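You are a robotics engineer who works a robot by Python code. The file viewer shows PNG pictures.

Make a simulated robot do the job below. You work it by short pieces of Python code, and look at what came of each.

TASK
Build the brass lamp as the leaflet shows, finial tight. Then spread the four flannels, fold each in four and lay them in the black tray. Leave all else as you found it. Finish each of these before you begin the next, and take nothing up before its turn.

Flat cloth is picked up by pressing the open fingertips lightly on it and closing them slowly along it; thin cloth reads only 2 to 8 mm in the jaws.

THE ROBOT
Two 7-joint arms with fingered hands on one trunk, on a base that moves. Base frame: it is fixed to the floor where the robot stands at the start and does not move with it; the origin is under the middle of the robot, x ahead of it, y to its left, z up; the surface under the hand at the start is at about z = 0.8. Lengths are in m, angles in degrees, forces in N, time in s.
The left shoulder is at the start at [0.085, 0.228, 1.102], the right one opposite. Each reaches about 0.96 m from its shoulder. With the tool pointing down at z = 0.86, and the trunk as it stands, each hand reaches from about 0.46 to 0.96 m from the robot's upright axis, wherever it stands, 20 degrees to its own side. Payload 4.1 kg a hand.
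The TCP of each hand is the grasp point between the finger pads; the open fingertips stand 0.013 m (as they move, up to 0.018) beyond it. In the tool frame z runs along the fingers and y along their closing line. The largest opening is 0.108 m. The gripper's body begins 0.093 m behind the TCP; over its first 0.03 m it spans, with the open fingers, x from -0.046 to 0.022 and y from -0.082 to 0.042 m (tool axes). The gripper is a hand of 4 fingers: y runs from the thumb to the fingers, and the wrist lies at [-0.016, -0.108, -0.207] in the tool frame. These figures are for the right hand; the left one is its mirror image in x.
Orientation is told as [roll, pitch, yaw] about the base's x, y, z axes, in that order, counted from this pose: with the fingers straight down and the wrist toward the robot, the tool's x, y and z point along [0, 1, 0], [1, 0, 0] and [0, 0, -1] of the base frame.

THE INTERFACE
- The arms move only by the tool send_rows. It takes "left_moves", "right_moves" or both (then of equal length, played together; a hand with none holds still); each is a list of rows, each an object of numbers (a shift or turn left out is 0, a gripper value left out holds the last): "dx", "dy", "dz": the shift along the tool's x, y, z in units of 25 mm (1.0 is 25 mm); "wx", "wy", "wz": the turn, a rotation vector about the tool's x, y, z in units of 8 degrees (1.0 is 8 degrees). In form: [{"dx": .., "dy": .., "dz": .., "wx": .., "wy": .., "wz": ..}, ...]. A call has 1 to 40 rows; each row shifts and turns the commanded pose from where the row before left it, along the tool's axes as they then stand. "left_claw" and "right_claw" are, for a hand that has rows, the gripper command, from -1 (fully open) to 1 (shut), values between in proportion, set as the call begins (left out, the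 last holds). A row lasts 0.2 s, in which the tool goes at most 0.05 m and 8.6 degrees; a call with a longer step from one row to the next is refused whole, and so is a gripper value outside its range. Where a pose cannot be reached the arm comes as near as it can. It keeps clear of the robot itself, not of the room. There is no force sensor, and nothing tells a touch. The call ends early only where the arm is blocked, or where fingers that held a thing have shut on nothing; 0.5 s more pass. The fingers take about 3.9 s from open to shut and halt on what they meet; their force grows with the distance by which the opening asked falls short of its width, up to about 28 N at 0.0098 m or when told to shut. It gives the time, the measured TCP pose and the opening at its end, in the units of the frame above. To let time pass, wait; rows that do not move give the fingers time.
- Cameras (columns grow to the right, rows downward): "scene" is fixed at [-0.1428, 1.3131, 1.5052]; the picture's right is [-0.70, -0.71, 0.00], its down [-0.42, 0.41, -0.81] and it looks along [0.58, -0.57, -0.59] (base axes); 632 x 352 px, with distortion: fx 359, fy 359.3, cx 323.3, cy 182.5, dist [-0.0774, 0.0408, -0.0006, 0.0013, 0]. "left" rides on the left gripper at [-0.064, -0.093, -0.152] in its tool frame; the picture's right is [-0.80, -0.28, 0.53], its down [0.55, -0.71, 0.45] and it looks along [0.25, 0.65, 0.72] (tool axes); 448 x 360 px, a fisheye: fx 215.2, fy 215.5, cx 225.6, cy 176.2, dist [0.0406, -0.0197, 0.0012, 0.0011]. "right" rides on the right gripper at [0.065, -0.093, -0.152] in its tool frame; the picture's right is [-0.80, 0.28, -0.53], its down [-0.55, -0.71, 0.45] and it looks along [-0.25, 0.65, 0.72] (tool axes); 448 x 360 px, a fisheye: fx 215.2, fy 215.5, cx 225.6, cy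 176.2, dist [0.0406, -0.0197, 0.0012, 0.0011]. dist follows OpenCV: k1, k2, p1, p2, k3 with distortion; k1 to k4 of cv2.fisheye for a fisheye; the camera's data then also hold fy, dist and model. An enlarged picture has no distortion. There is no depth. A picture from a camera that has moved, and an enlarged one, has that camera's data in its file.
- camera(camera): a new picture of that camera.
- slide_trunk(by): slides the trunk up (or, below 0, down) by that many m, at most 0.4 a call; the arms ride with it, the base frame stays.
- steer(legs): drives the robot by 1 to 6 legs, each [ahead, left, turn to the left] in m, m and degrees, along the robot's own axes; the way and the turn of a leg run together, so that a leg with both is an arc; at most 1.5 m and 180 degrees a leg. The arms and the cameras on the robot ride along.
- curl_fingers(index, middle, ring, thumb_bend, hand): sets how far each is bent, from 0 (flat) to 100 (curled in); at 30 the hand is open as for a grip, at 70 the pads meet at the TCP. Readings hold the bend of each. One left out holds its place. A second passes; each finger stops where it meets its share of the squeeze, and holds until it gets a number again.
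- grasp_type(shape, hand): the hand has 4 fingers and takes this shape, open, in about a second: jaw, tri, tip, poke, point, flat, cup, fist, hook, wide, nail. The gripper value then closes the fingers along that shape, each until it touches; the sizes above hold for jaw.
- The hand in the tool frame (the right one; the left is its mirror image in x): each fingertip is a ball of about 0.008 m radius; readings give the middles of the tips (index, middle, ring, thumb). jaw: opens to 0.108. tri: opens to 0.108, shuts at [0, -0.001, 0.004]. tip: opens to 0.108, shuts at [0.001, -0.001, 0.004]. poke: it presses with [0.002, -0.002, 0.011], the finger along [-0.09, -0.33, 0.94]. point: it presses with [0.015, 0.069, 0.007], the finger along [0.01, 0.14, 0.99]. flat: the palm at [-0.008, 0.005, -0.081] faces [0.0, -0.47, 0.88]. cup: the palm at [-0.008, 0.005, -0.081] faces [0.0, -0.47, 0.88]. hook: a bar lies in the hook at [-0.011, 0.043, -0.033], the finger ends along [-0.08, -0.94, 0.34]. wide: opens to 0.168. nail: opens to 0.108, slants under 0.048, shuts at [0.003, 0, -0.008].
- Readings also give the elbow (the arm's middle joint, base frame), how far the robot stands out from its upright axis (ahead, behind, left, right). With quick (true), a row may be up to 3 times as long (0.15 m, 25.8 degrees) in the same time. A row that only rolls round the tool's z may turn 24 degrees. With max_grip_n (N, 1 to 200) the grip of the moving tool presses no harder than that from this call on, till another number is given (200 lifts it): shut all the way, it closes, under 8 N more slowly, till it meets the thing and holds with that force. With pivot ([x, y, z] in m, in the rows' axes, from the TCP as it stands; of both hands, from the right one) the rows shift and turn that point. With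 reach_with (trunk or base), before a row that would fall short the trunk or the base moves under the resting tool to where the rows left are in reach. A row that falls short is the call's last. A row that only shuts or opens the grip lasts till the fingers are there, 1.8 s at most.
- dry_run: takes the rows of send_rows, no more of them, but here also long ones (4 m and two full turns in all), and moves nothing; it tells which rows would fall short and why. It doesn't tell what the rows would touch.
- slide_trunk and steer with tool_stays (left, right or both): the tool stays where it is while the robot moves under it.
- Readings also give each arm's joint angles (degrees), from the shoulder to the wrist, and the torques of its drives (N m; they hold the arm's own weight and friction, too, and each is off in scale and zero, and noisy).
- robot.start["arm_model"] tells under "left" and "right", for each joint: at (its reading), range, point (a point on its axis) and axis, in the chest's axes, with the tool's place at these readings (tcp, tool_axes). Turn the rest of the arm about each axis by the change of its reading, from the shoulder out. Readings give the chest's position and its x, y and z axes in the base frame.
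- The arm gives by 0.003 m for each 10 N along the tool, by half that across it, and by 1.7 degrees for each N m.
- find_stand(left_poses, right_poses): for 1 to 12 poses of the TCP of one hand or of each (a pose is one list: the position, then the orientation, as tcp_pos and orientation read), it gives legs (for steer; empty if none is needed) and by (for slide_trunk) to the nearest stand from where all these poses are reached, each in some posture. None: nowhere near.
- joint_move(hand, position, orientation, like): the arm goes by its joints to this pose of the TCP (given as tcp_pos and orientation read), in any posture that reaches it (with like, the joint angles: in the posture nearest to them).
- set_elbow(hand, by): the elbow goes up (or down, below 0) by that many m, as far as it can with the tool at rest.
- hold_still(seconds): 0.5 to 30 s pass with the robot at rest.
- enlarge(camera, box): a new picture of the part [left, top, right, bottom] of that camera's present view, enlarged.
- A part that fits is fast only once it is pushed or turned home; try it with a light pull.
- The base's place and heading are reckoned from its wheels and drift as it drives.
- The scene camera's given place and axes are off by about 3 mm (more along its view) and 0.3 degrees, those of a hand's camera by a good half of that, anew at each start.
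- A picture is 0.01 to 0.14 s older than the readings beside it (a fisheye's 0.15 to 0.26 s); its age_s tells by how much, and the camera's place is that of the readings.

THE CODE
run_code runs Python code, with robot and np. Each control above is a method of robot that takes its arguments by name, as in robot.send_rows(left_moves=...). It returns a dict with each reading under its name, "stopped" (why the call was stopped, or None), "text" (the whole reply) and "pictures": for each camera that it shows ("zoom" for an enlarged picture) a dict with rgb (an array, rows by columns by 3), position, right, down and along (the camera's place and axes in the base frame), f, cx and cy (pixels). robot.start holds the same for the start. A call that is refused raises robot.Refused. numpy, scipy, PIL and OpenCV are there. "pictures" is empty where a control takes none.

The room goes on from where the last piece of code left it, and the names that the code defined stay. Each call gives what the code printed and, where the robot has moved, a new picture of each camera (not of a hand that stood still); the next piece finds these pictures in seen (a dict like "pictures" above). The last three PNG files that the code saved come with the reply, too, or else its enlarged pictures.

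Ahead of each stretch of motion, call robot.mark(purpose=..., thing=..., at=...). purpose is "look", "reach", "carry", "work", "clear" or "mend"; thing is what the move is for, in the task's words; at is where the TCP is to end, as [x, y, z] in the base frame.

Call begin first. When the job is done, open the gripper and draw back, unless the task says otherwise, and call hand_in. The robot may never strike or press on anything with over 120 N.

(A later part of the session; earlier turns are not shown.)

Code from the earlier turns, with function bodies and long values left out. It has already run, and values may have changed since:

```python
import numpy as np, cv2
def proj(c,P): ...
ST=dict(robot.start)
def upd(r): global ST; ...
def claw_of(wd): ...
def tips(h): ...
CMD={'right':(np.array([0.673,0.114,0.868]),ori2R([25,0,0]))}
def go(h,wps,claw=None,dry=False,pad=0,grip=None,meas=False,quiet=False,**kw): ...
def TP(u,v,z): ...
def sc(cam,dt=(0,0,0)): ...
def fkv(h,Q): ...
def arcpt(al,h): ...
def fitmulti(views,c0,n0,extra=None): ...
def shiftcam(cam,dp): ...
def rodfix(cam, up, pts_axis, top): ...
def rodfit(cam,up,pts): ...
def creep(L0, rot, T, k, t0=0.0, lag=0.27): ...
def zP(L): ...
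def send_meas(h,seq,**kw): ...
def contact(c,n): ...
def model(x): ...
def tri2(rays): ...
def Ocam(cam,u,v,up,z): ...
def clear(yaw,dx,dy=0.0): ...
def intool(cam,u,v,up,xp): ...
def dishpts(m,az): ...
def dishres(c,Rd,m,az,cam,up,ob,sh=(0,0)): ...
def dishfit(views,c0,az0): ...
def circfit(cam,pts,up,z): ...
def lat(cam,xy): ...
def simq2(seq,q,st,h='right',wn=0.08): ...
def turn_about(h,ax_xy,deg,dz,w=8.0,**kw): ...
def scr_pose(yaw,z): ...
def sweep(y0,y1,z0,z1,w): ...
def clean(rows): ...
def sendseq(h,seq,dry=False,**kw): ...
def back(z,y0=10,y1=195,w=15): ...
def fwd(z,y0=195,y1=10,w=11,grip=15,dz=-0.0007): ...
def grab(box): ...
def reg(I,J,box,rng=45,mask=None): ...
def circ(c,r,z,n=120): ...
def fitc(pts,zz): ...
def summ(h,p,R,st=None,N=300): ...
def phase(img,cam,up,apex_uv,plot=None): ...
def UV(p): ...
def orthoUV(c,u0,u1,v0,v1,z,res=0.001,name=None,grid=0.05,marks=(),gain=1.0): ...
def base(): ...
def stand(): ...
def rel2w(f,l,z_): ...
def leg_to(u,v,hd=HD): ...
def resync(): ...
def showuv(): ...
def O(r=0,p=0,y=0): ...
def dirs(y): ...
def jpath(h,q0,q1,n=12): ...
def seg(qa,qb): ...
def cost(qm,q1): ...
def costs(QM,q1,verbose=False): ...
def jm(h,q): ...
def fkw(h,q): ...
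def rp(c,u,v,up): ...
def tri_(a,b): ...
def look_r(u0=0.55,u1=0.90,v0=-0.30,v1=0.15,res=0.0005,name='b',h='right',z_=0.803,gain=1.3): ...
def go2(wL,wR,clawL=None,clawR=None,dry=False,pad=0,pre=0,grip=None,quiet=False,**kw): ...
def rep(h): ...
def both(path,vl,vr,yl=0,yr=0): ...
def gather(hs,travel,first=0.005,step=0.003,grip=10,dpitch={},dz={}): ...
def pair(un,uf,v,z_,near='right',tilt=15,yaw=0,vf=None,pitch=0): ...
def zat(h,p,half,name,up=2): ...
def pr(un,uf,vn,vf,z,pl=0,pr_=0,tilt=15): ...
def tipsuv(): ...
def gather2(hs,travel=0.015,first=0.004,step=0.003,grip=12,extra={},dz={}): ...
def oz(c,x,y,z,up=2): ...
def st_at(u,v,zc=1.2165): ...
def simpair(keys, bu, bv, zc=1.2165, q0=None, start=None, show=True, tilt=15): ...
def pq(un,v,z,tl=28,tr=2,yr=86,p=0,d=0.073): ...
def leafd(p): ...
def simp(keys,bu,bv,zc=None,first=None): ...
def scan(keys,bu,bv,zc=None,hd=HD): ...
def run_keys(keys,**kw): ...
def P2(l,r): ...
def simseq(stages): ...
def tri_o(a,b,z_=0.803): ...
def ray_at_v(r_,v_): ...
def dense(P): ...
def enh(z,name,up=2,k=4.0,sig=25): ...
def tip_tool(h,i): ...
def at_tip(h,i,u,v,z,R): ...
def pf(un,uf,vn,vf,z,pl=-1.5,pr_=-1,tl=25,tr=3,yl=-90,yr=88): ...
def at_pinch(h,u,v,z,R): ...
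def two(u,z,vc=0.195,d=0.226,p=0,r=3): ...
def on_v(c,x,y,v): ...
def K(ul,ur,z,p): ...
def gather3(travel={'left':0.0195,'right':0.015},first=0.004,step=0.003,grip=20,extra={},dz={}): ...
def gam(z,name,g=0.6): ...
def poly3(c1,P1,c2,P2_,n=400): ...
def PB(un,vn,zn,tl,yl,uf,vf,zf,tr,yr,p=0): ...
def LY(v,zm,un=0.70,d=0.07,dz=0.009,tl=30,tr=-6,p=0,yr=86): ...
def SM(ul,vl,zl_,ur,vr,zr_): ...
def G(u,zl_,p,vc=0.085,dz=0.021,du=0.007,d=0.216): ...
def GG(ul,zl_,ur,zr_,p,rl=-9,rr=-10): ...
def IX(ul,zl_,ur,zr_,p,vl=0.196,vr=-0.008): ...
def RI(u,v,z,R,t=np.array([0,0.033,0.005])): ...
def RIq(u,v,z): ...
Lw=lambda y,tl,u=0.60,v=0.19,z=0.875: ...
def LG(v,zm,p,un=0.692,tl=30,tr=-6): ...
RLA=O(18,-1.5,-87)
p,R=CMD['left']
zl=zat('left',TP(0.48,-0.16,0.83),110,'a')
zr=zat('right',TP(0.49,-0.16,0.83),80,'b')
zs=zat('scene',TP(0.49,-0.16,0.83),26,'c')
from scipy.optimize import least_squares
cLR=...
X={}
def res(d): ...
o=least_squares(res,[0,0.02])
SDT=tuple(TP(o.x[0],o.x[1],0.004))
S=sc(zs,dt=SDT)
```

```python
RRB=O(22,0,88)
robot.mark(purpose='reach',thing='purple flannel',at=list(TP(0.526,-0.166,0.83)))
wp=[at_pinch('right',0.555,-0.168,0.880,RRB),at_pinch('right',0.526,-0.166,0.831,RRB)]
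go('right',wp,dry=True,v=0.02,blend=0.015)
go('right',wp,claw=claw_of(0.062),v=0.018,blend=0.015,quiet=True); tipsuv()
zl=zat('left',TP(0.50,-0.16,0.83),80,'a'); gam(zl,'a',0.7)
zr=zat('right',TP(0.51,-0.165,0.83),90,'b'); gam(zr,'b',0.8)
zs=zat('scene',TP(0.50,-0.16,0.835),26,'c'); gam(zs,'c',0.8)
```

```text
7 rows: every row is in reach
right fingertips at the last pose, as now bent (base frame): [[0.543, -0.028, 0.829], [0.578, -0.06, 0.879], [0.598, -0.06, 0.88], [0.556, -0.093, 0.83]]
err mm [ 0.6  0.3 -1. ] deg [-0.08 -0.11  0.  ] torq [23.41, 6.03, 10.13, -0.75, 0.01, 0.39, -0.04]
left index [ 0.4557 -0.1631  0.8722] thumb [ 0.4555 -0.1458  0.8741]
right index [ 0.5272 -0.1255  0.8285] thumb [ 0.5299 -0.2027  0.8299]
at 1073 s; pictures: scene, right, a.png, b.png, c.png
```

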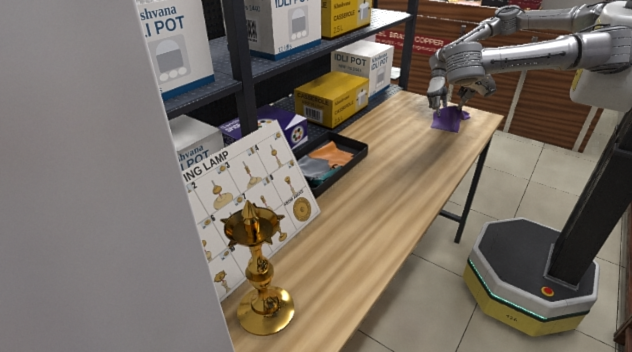

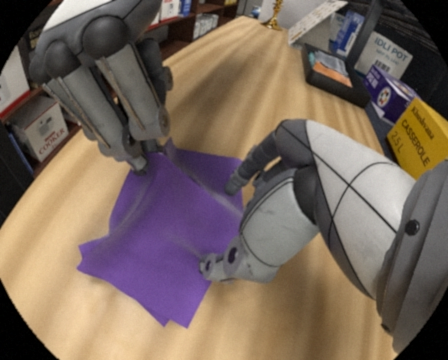

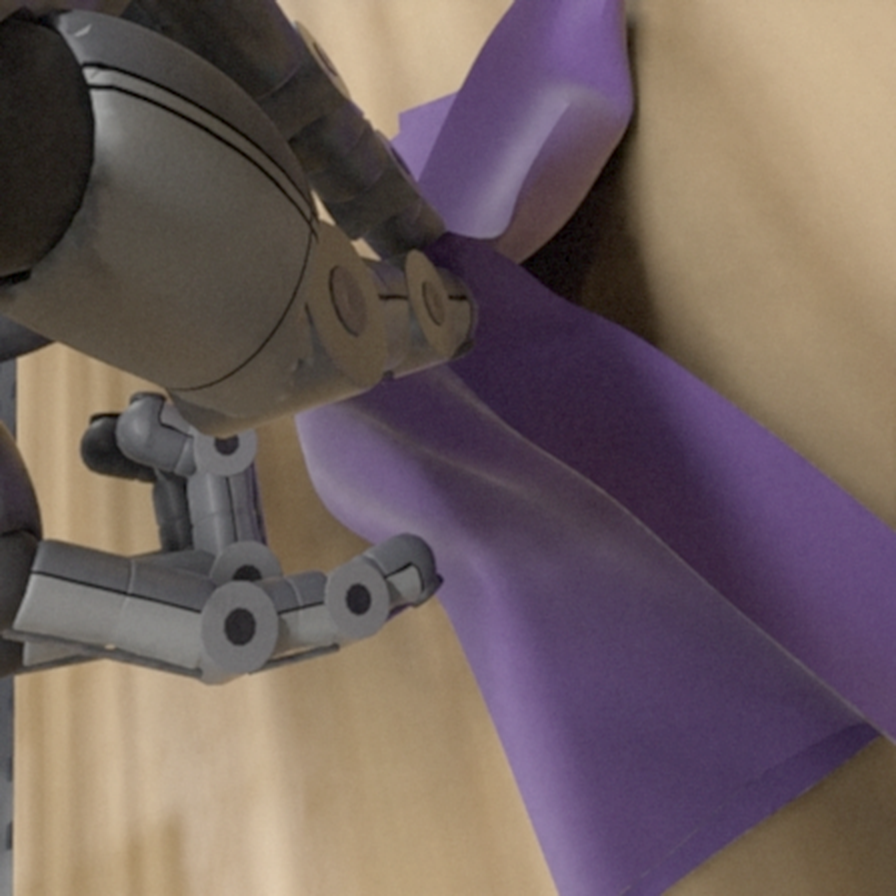

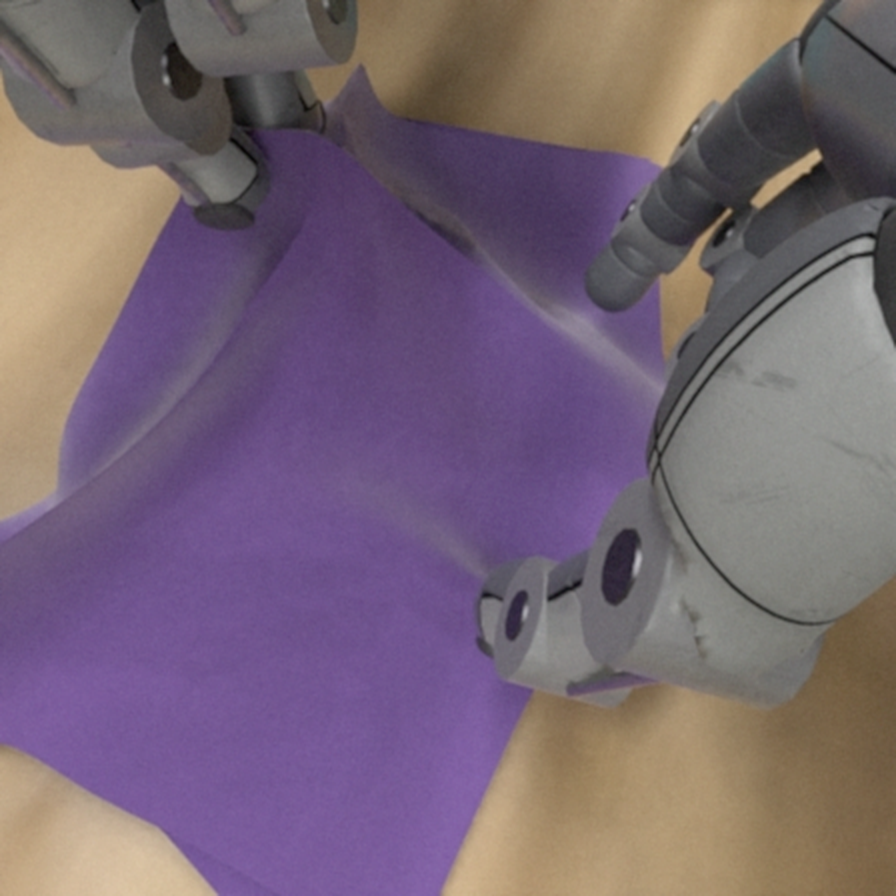

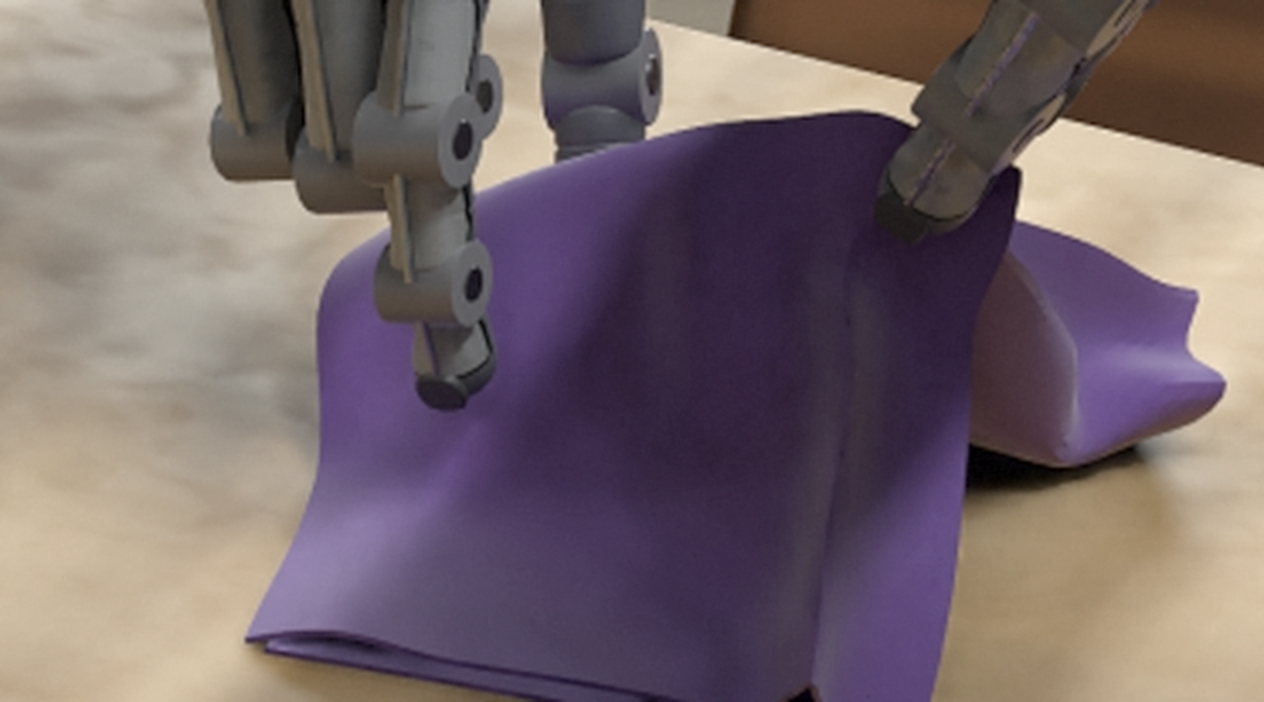

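```python
robot.mark(purpose='work',thing='purple flannel: second fold',at=list(TP(0.523,-0.163,0.83)))
go('right',[at_pinch('right',0.522,-0.164,0.8305,RRB)],claw=1,grip=14,pad=11,quiet=True); tipsuv(); print(ST['right_width'])
zl=zat('left',TP(0.50,-0.16,0.83),90,'a'); gam(zl,'a',0.7)
zr=zat('right',TP(0.51,-0.165,0.83),90,'b'); gam(zr,'b',0.8)
zs=zat('scene',TP(0.50,-0.16,0.835),26,'c'); gam(zs,'c',0.8)
```

```text
err mm [ 0.5  0.9 -0.5] deg [-0.08 -0.11  0.  ] torq [23.59, 5.67, 9.48, -0.81, -0.09, 0.39, 0.04]
left index [ 0.4557 -0.1632  0.8721] thumb [ 0.4554 -0.1459  0.874 ]
right index [ 0.5206 -0.1561  0.829 ] thumb [ 0.5217 -0.1736  0.8302]
0.0
at 1076 s; pictures: scene, right, a.png, b.png, c.png
```

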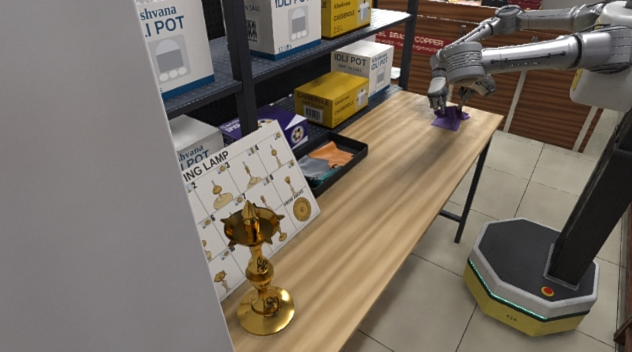

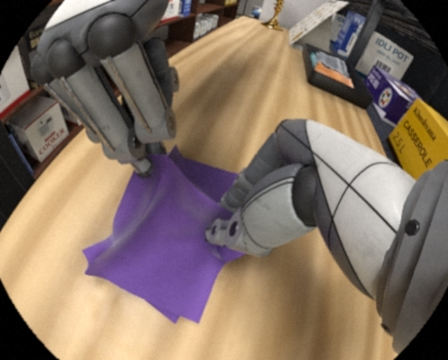

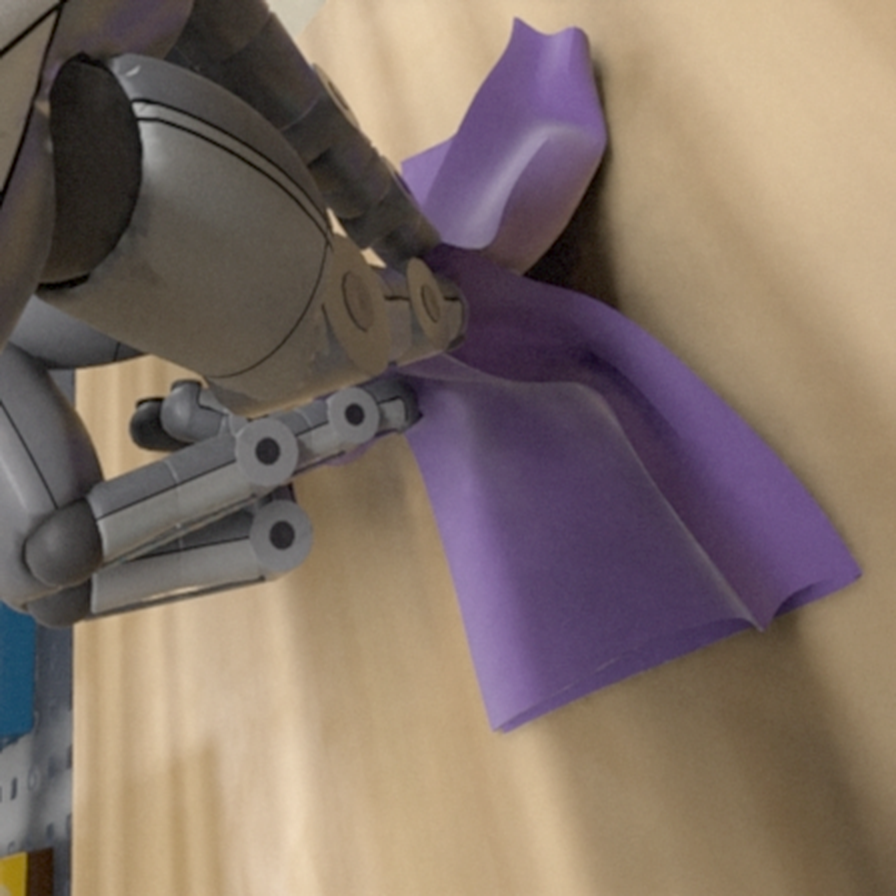

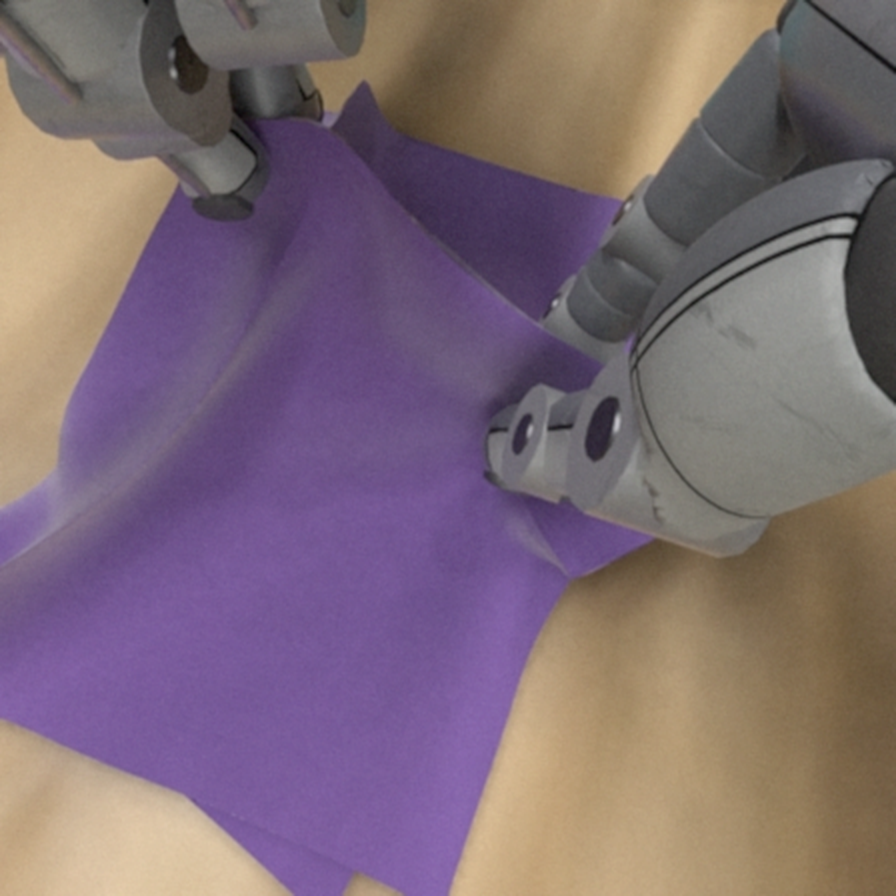

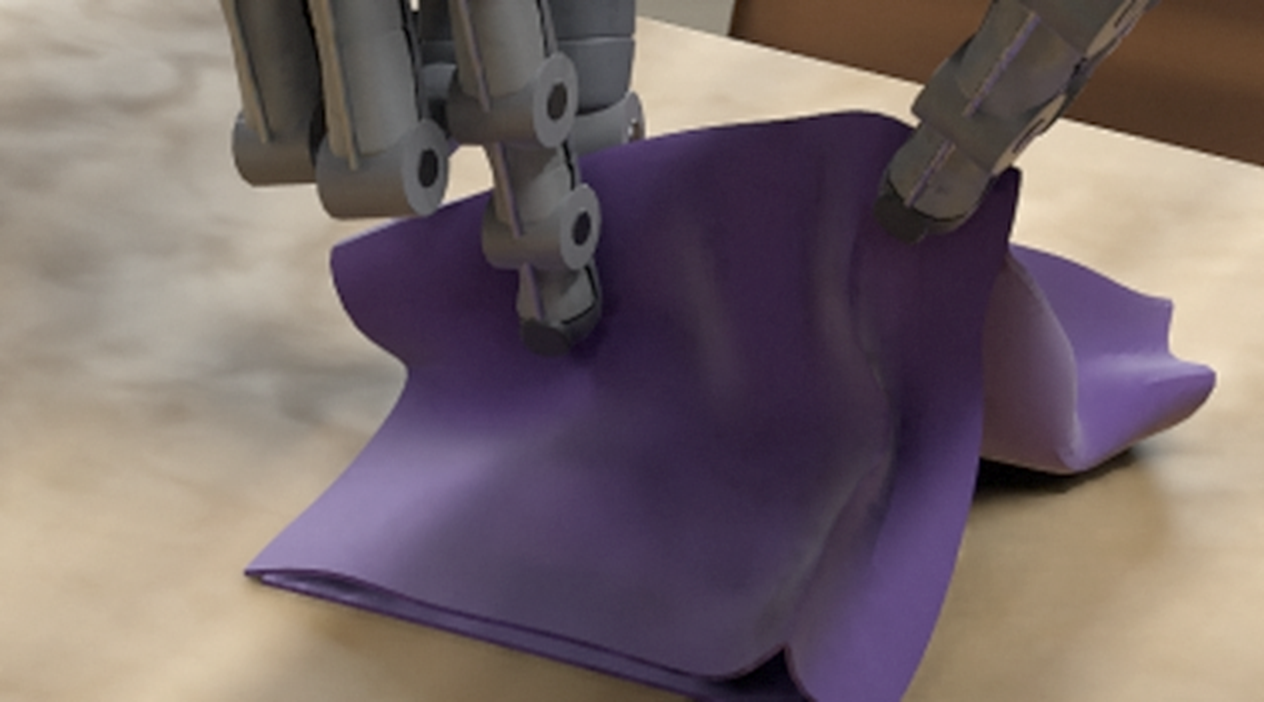

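```python
robot.mark(purpose='work',thing='purple flannel: second fold',at=list(TP(0.51,-0.158,0.94)))
keys=[PB(0.458,-0.156,0.886,27,-89,0.533,-0.161,0.868,8,88),PB(0.475,-0.158,0.945,32,-90,0.552,-0.158,0.933,-3,87)]
run_keys(keys,v=0.014,blend=0.01,quiet=True); tipsuv(); print(ST['left_width'],ST['right_width'])
zs=zat('scene',TP(0.51,-0.16,0.88),32,'c'); gam(zs,'c',0.7)
zl=zat('left',TP(0.50,-0.16,0.88),90,'a'); gam(zl,'a',0.7)
zr=zat('right',TP(0.51,-0.16,0.88),85,'b'); gam(zr,'b',0.8)
```

```text
left index [ 0.4746 -0.1641  0.943 ] thumb [ 0.4747 -0.1469  0.9455]
right index [ 0.5508 -0.1506  0.9307] thumb [ 0.5509 -0.1663  0.933 ]
0.0 0.0
at 1079 s; pictures: scene, right, left, c.png, a.png, b.png
```

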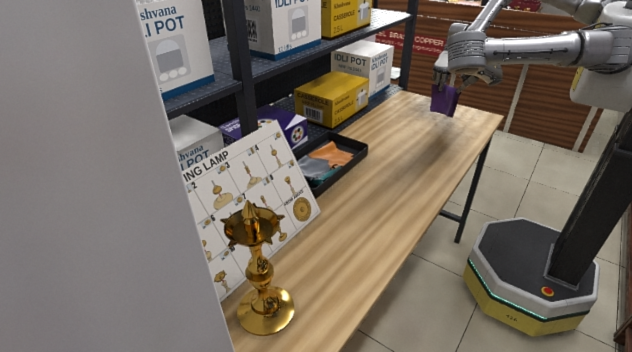

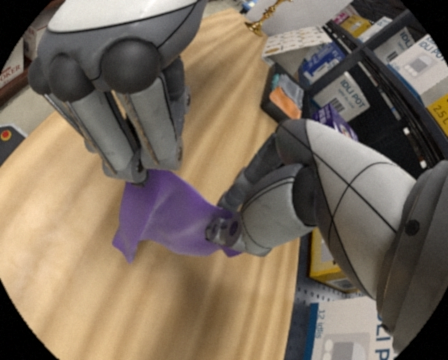

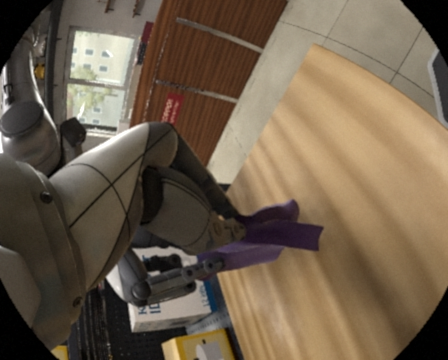

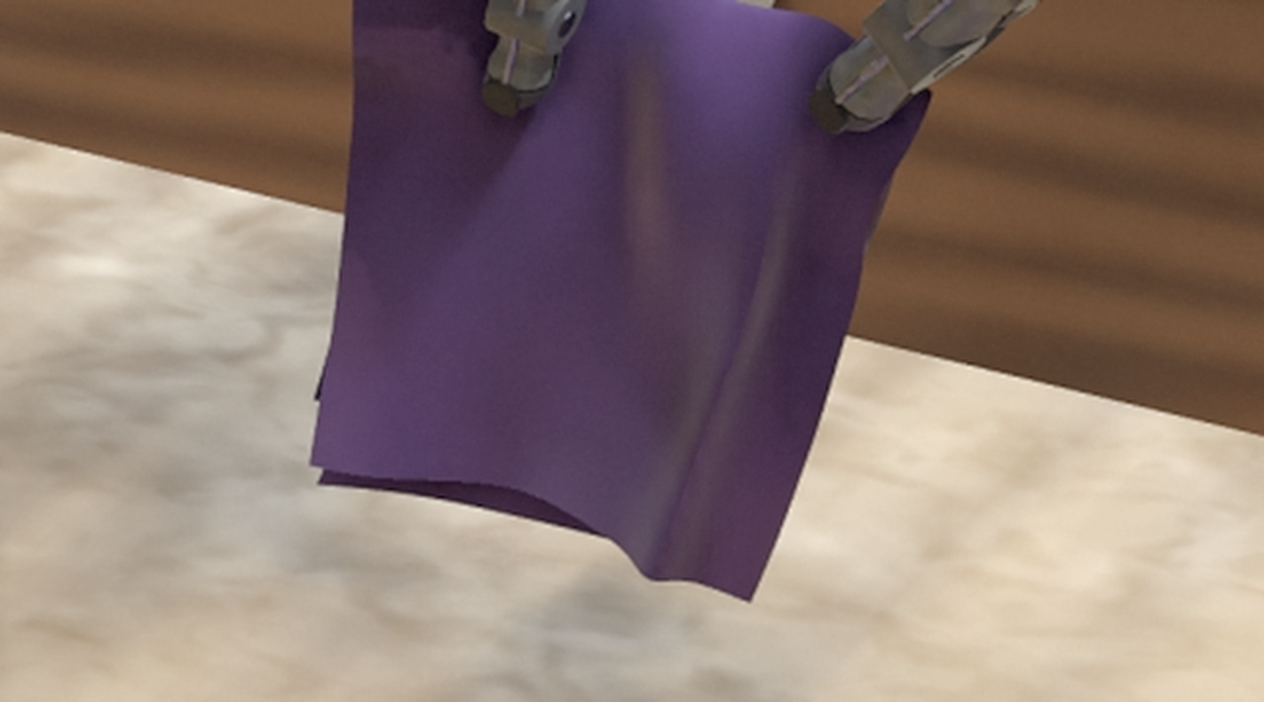

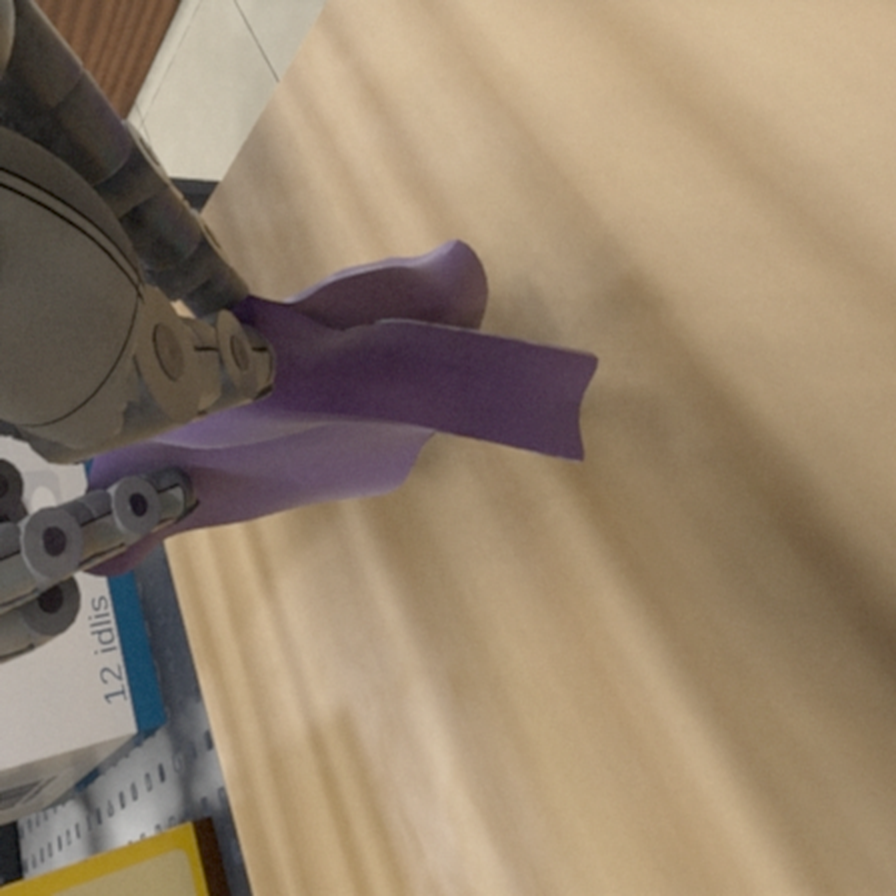

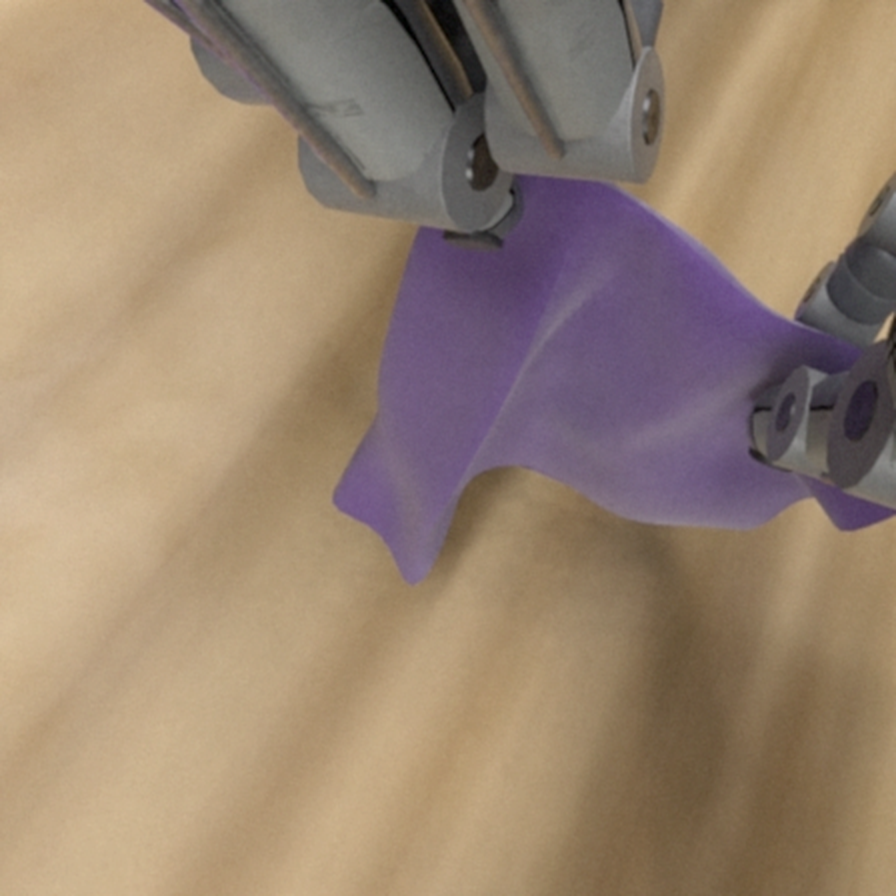

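```python
def LP(v,zm,p,un=0.683,tl=30,tr=-6): return LY(v,zm,un=un,d=0.076,dz=-0.006,tl=tl,tr=tr,p=p)
layp=[LP(0.295,0.924,0),LP(0.335,0.908,0),LP(0.375,0.888,-2),LP(0.398,0.869,-5),LP(0.410,0.853,-8)]
kp=[LP(-0.15,0.94,0,un=0.683-0.1276)]
simseq([(-0.0426,-0.1791,kp),(0.085,0.225,layp)])
robot.mark(purpose='carry',thing='purple flannel',at=list(TP(0.683,0.41,0.858)))
run_keys(kp,v=0.028,quiet=True)
upd(robot.steer(legs=[leg_to(0.085,0.222)])); resync(); showuv(); tipsuv()
zs=zat('scene',TP(0.73,0.36,0.87),60,'c'); gam(zs,'c',0.7)
zr=zat('right',TP(0.73,0.36,0.84),110,'b'); gam(zr,'b',0.7)
zl=zat('left',TP(0.73,0.33,0.85),110,'a'); gam(zl,'a',0.7)
```

```text
base -0.0426 -0.1791
   left [ 0.553 -0.152  0.95 ] e 0.000 m 10 q [ 78.  54. -96. 123.  32. -32.  17.] el [0.37 0.27 1.23] wr [ 0.46 -0.04  1.14]
   right [ 0.631 -0.148  0.938] e 0.000 m 38 q [ 86.  37. -89.  91.  99. -37. -22.] el [ 0.42 -0.52  1.24] wr [ 0.62 -0.26  1.15]
base 0.085 0.225
   left [0.681 0.293 0.934] e 0.000 m 20 q [ 72.  59. -93. 124.  34. -31.  10.] el [0.47 0.71 1.22] wr [0.59 0.4  1.12]
   left [0.681 0.333 0.918] e 0.000 m 20 q [ 68.  63. -91. 124.  36. -28.   4.] el [0.45 0.73 1.21] wr [0.59 0.44 1.1 ]
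   left [0.681 0.373 0.898] e 0.000 m 20 q [ 62.  67. -90. 122.  38. -22.  -3.] el [0.42 0.76 1.2 ] wr [0.59 0.49 1.08]
   left [0.681 0.396 0.879] e 0.000 m 23 q [ 58.  69. -89. 120.  38. -15.  -6.] el [0.4  0.77 1.19] wr [0.59 0.52 1.06]
   left [0.681 0.408 0.863] e 0.000 m 25 q [ 55.  70. -88. 117.  39.  -9.  -8.] el [0.39 0.78 1.18] wr [0.59 0.54 1.03]
   right [0.759 0.297 0.922] e 0.000 m 53 q [ 81.  31. -83.  87.  92. -41. -19.] el [ 0.56 -0.09  1.21] wr [0.75 0.19 1.13]
   right [0.759 0.337 0.906] e 0.000 m 48 q [ 78.  25. -80.  82.  87. -43. -18.] el [ 0.56 -0.05  1.18] wr [0.75 0.23 1.11]
   right [0.759 0.377 0.886] e 0.000 m 40 q [ 77.  17. -78.  74.  84. -47. -18.] el [ 0.56 -0.    1.15] wr [0.75 0.28 1.1 ]
   right [0.759 0.4   0.867] e 0.000 m 34 q [ 77.  11. -77.  67.  83. -49. -19.] el [0.55 0.04 1.14] wr [0.75 0.31 1.08]
   right [0.759 0.413 0.851] e 0.000 m 29 q [ 77.   6. -77.  60.  82. -52. -21.] el [0.54 0.07 1.14] wr [0.75 0.33 1.07]
t 1084.0 base [0.0801 0.2273] 10.9 chest z 1.2217
  left [0.6826 0.246  0.9497] [ 30.2  -0.1 -91. ] w 0.0 q [  83   53 -102  122   28  -29   23] el [0.5  0.67 1.25]
  right [0.76   0.2481 0.9371] [-6.1  0.  85. ] w 0.0 q [ 93  38 -99  92 108 -29 -25] el [ 0.54 -0.1   1.29]
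left index [0.6825 0.241  0.9442] thumb [0.6841 0.2582 0.9461]
right index [0.7588 0.2528 0.9311] thumb [0.7581 0.2371 0.9335]
at 1084 s; pictures: scene, right, left, c.png, b.png, a.png
```

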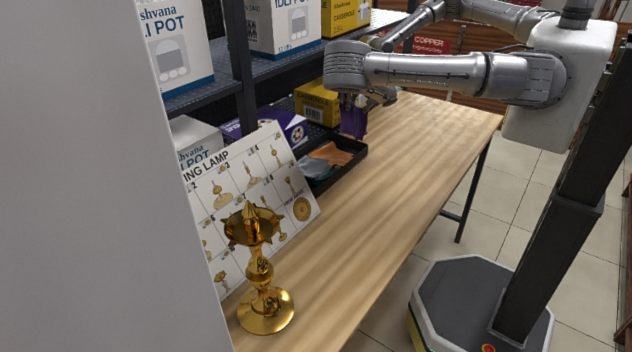

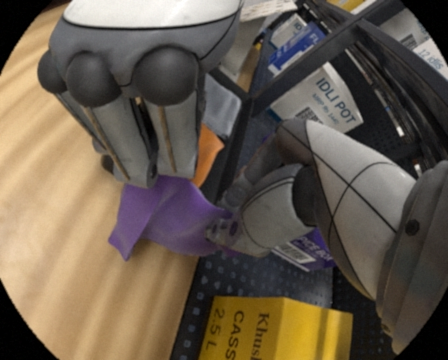

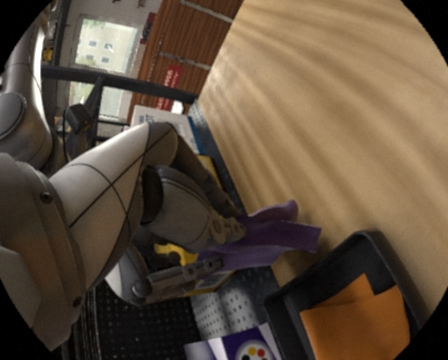

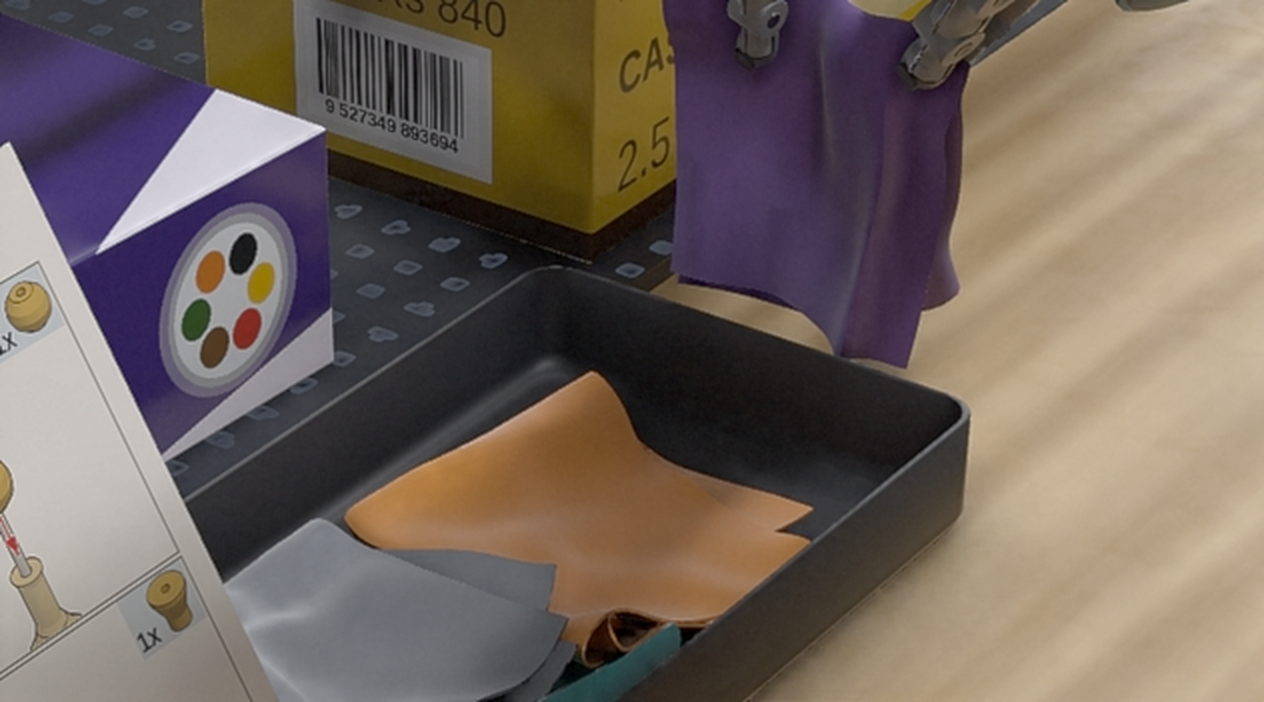

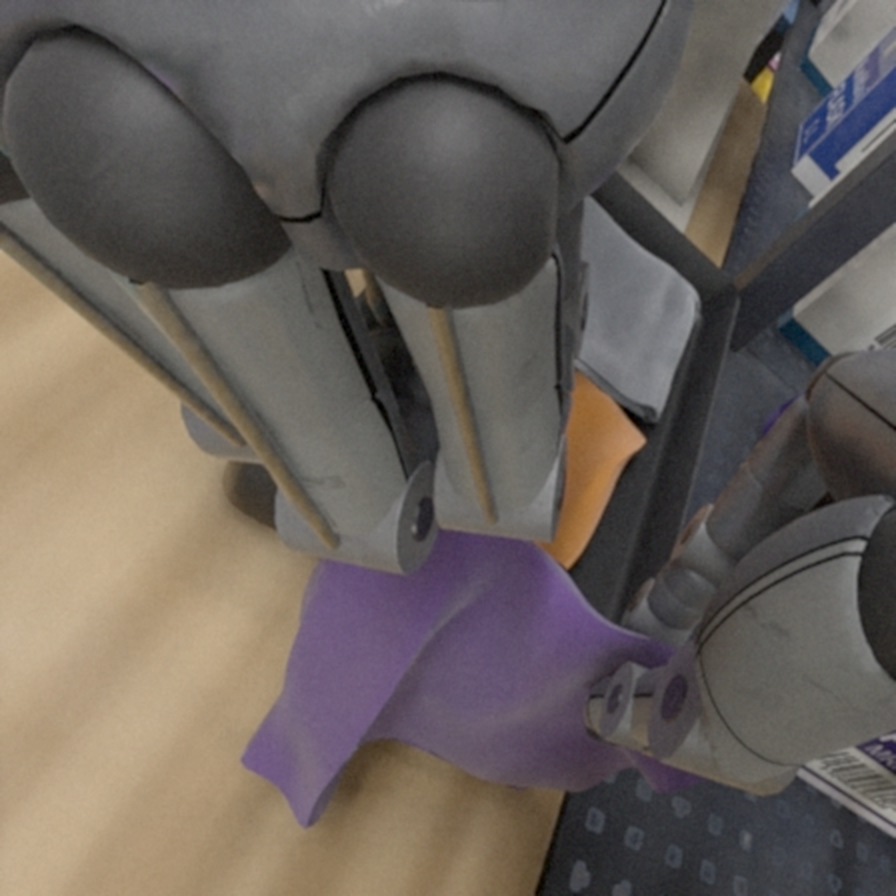

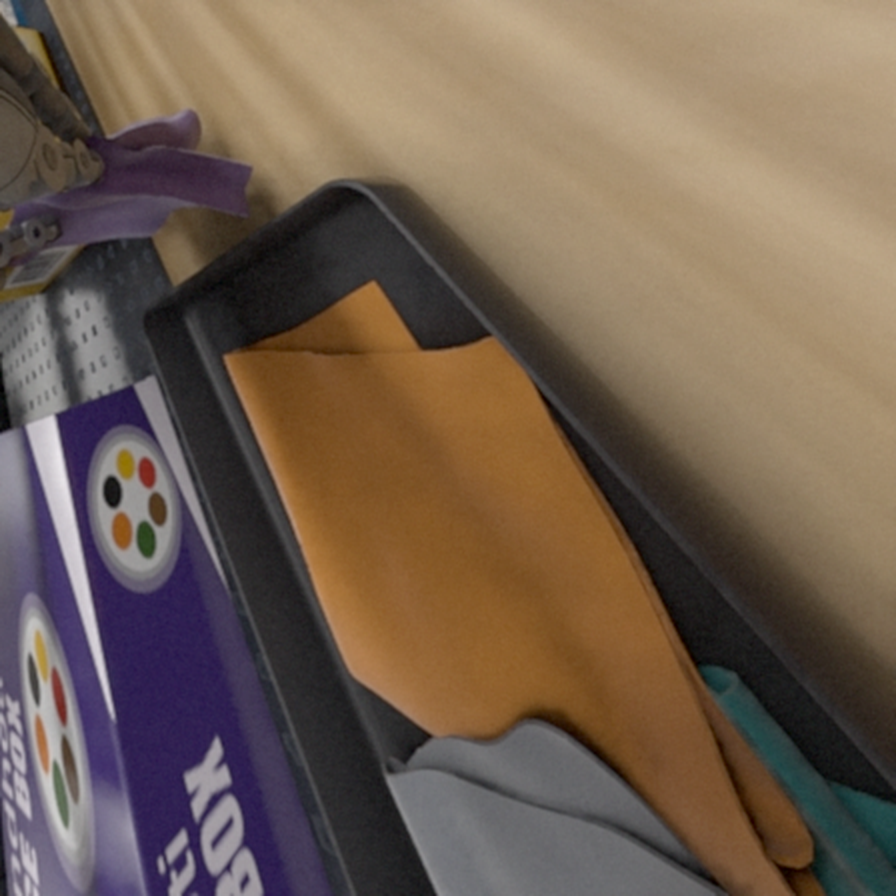

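```python
print('rim',oz(zl,352,181,0.84),oz(zl,146,316,0.84),oz(zl,260,235,0.84),'near side',oz(zl,560,410,0.84))
layp=[LP(0.256,0.922,0),LP(0.295,0.918,0),LP(0.335,0.906,0),LP(0.375,0.888,-2),LP(0.398,0.870,-5),LP(0.408,0.855,-8)]
run_keys(layp,v=0.014,blend=0.008,quiet=True); tipsuv()
zs=zat('scene',TP(0.73,0.38,0.85),50,'c'); gam(zs,'c',0.7)
zr=zat('right',TP(0.73,0.36,0.84),110,'b'); gam(zr,'b',0.7)
zl=zat('left',TP(0.72,0.37,0.84),80,'a'); gam(zl,'a',0.7)
```

```text
rim [0.6361 0.2987 0.84  ] [0.8137 0.299  0.84  ] [0.6944 0.2964 0.84  ] near side [0.6343 0.3813 0.84  ]
left index [0.6815 0.4009 0.8607] thumb [0.6829 0.4182 0.8603]
right index [0.7572 0.4145 0.8457] thumb [0.7569 0.3993 0.8503]
at 1088 s; pictures: scene, right, left, c.png, b.png, a.png
```

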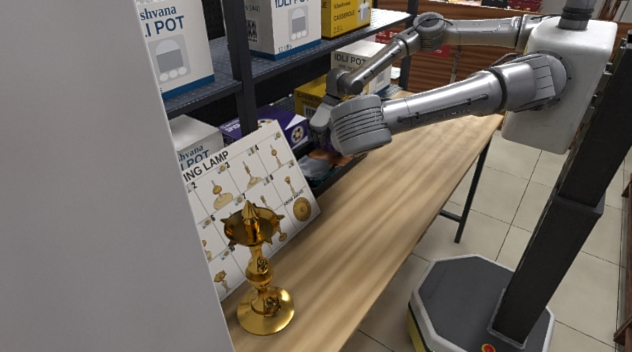

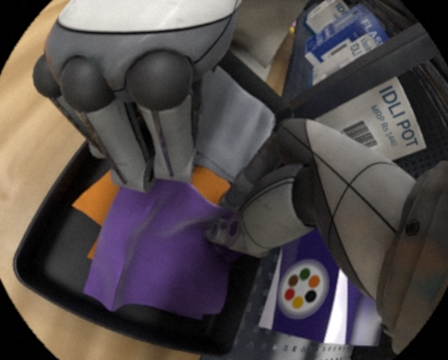

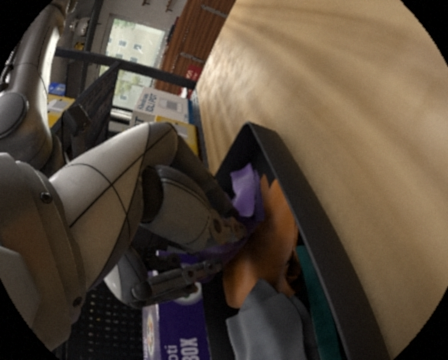

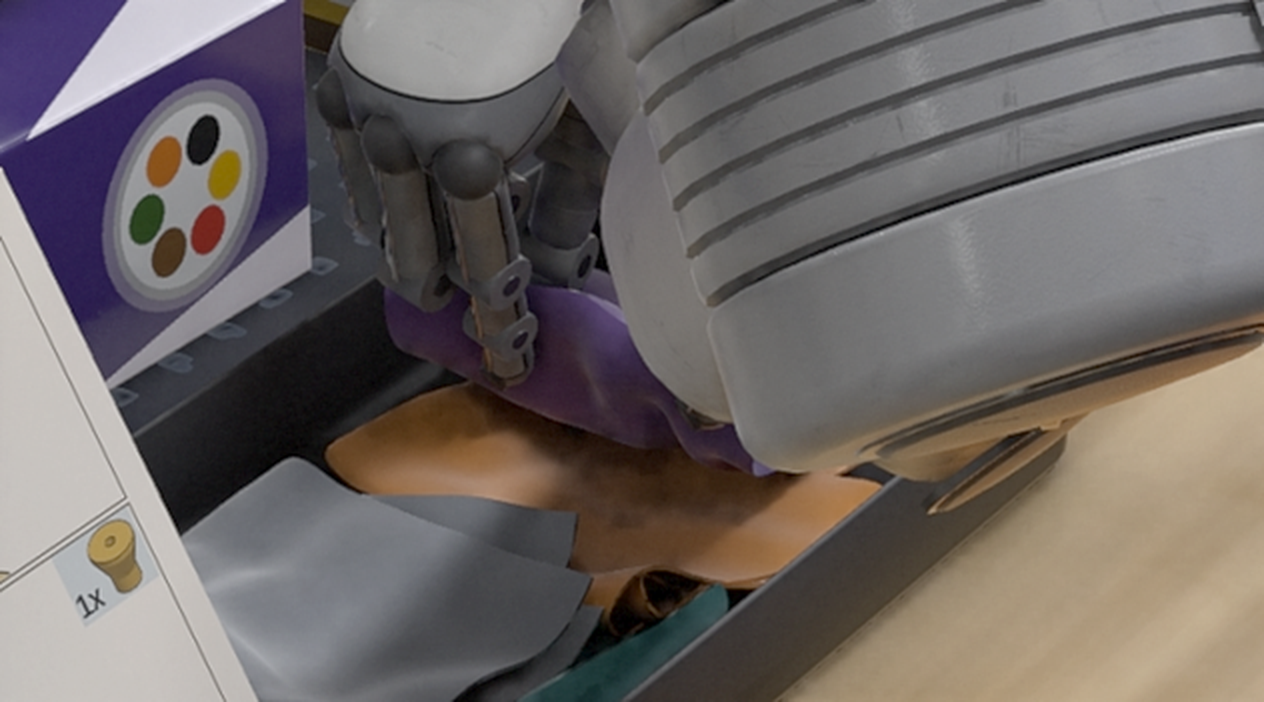

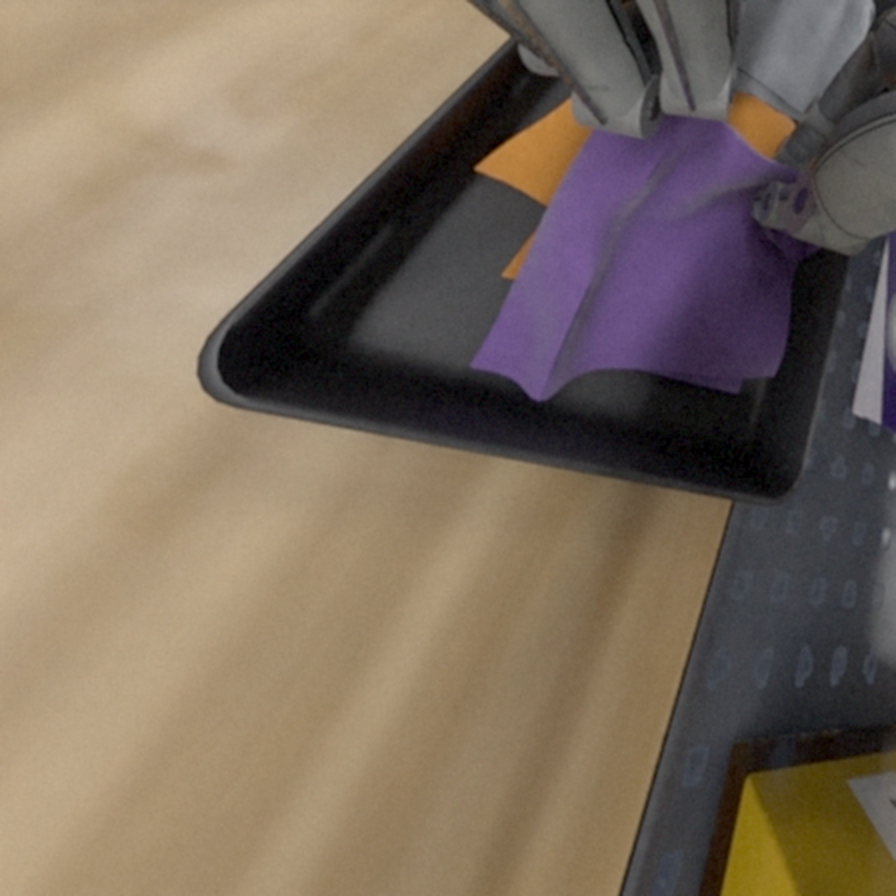

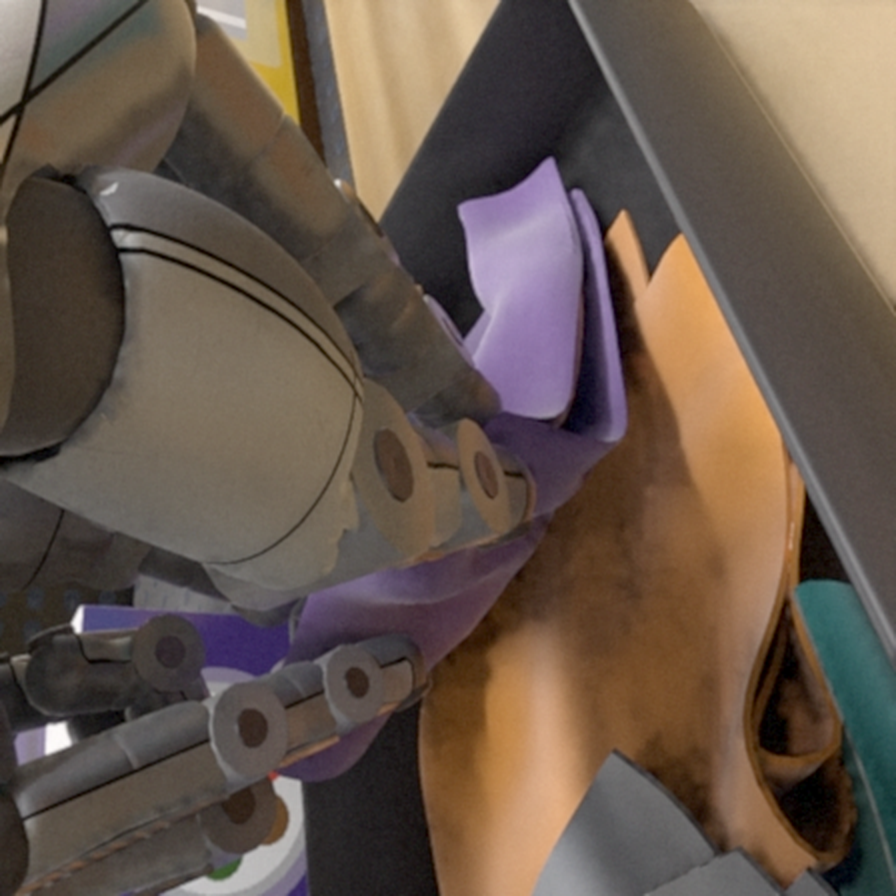

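```python
def LQ(v,zm,p,un=0.683,dz=-0.001): return LY(v,zm,un=un,d=0.076,dz=dz,tl=30,tr=-6,p=p)
run_keys([LQ(0.413,0.847,-10)],v=0.008,quiet=True)
robot.mark(purpose='clear',thing='purple flannel',at=list(TP(0.66,0.42,0.94)))
run_keys([LQ(0.428,0.849,-6)],clawL=claw_of(0.03),clawR=claw_of(0.03),v=0.004,w=2,quiet=True)
run_keys([LQ(0.456,0.856,0),LQ(0.460,0.89,0,un=0.68),LQ(0.44,0.94,0,un=0.655)],v=0.013,w=4,blend=0.008,quiet=True); tipsuv()
zs=zat('scene',TP(0.73,0.43,0.84),50,'c'); gam(zs,'c',0.7)
zr=zat('right',TP(0.73,0.42,0.83),120,'b'); gam(zr,'b',0.7)
zl=zat('left',TP(0.73,0.44,0.83),100,'a'); gam(zl,'a',0.7)
```

```text
left index [0.6548 0.4151 0.9413] thumb [0.6549 0.4604 0.9427]
right index [0.7315 0.464  0.9392] thumb [0.7302 0.4188 0.9401]
at 1094 s; pictures: scene, right, left, c.png, b.png, a.png
```

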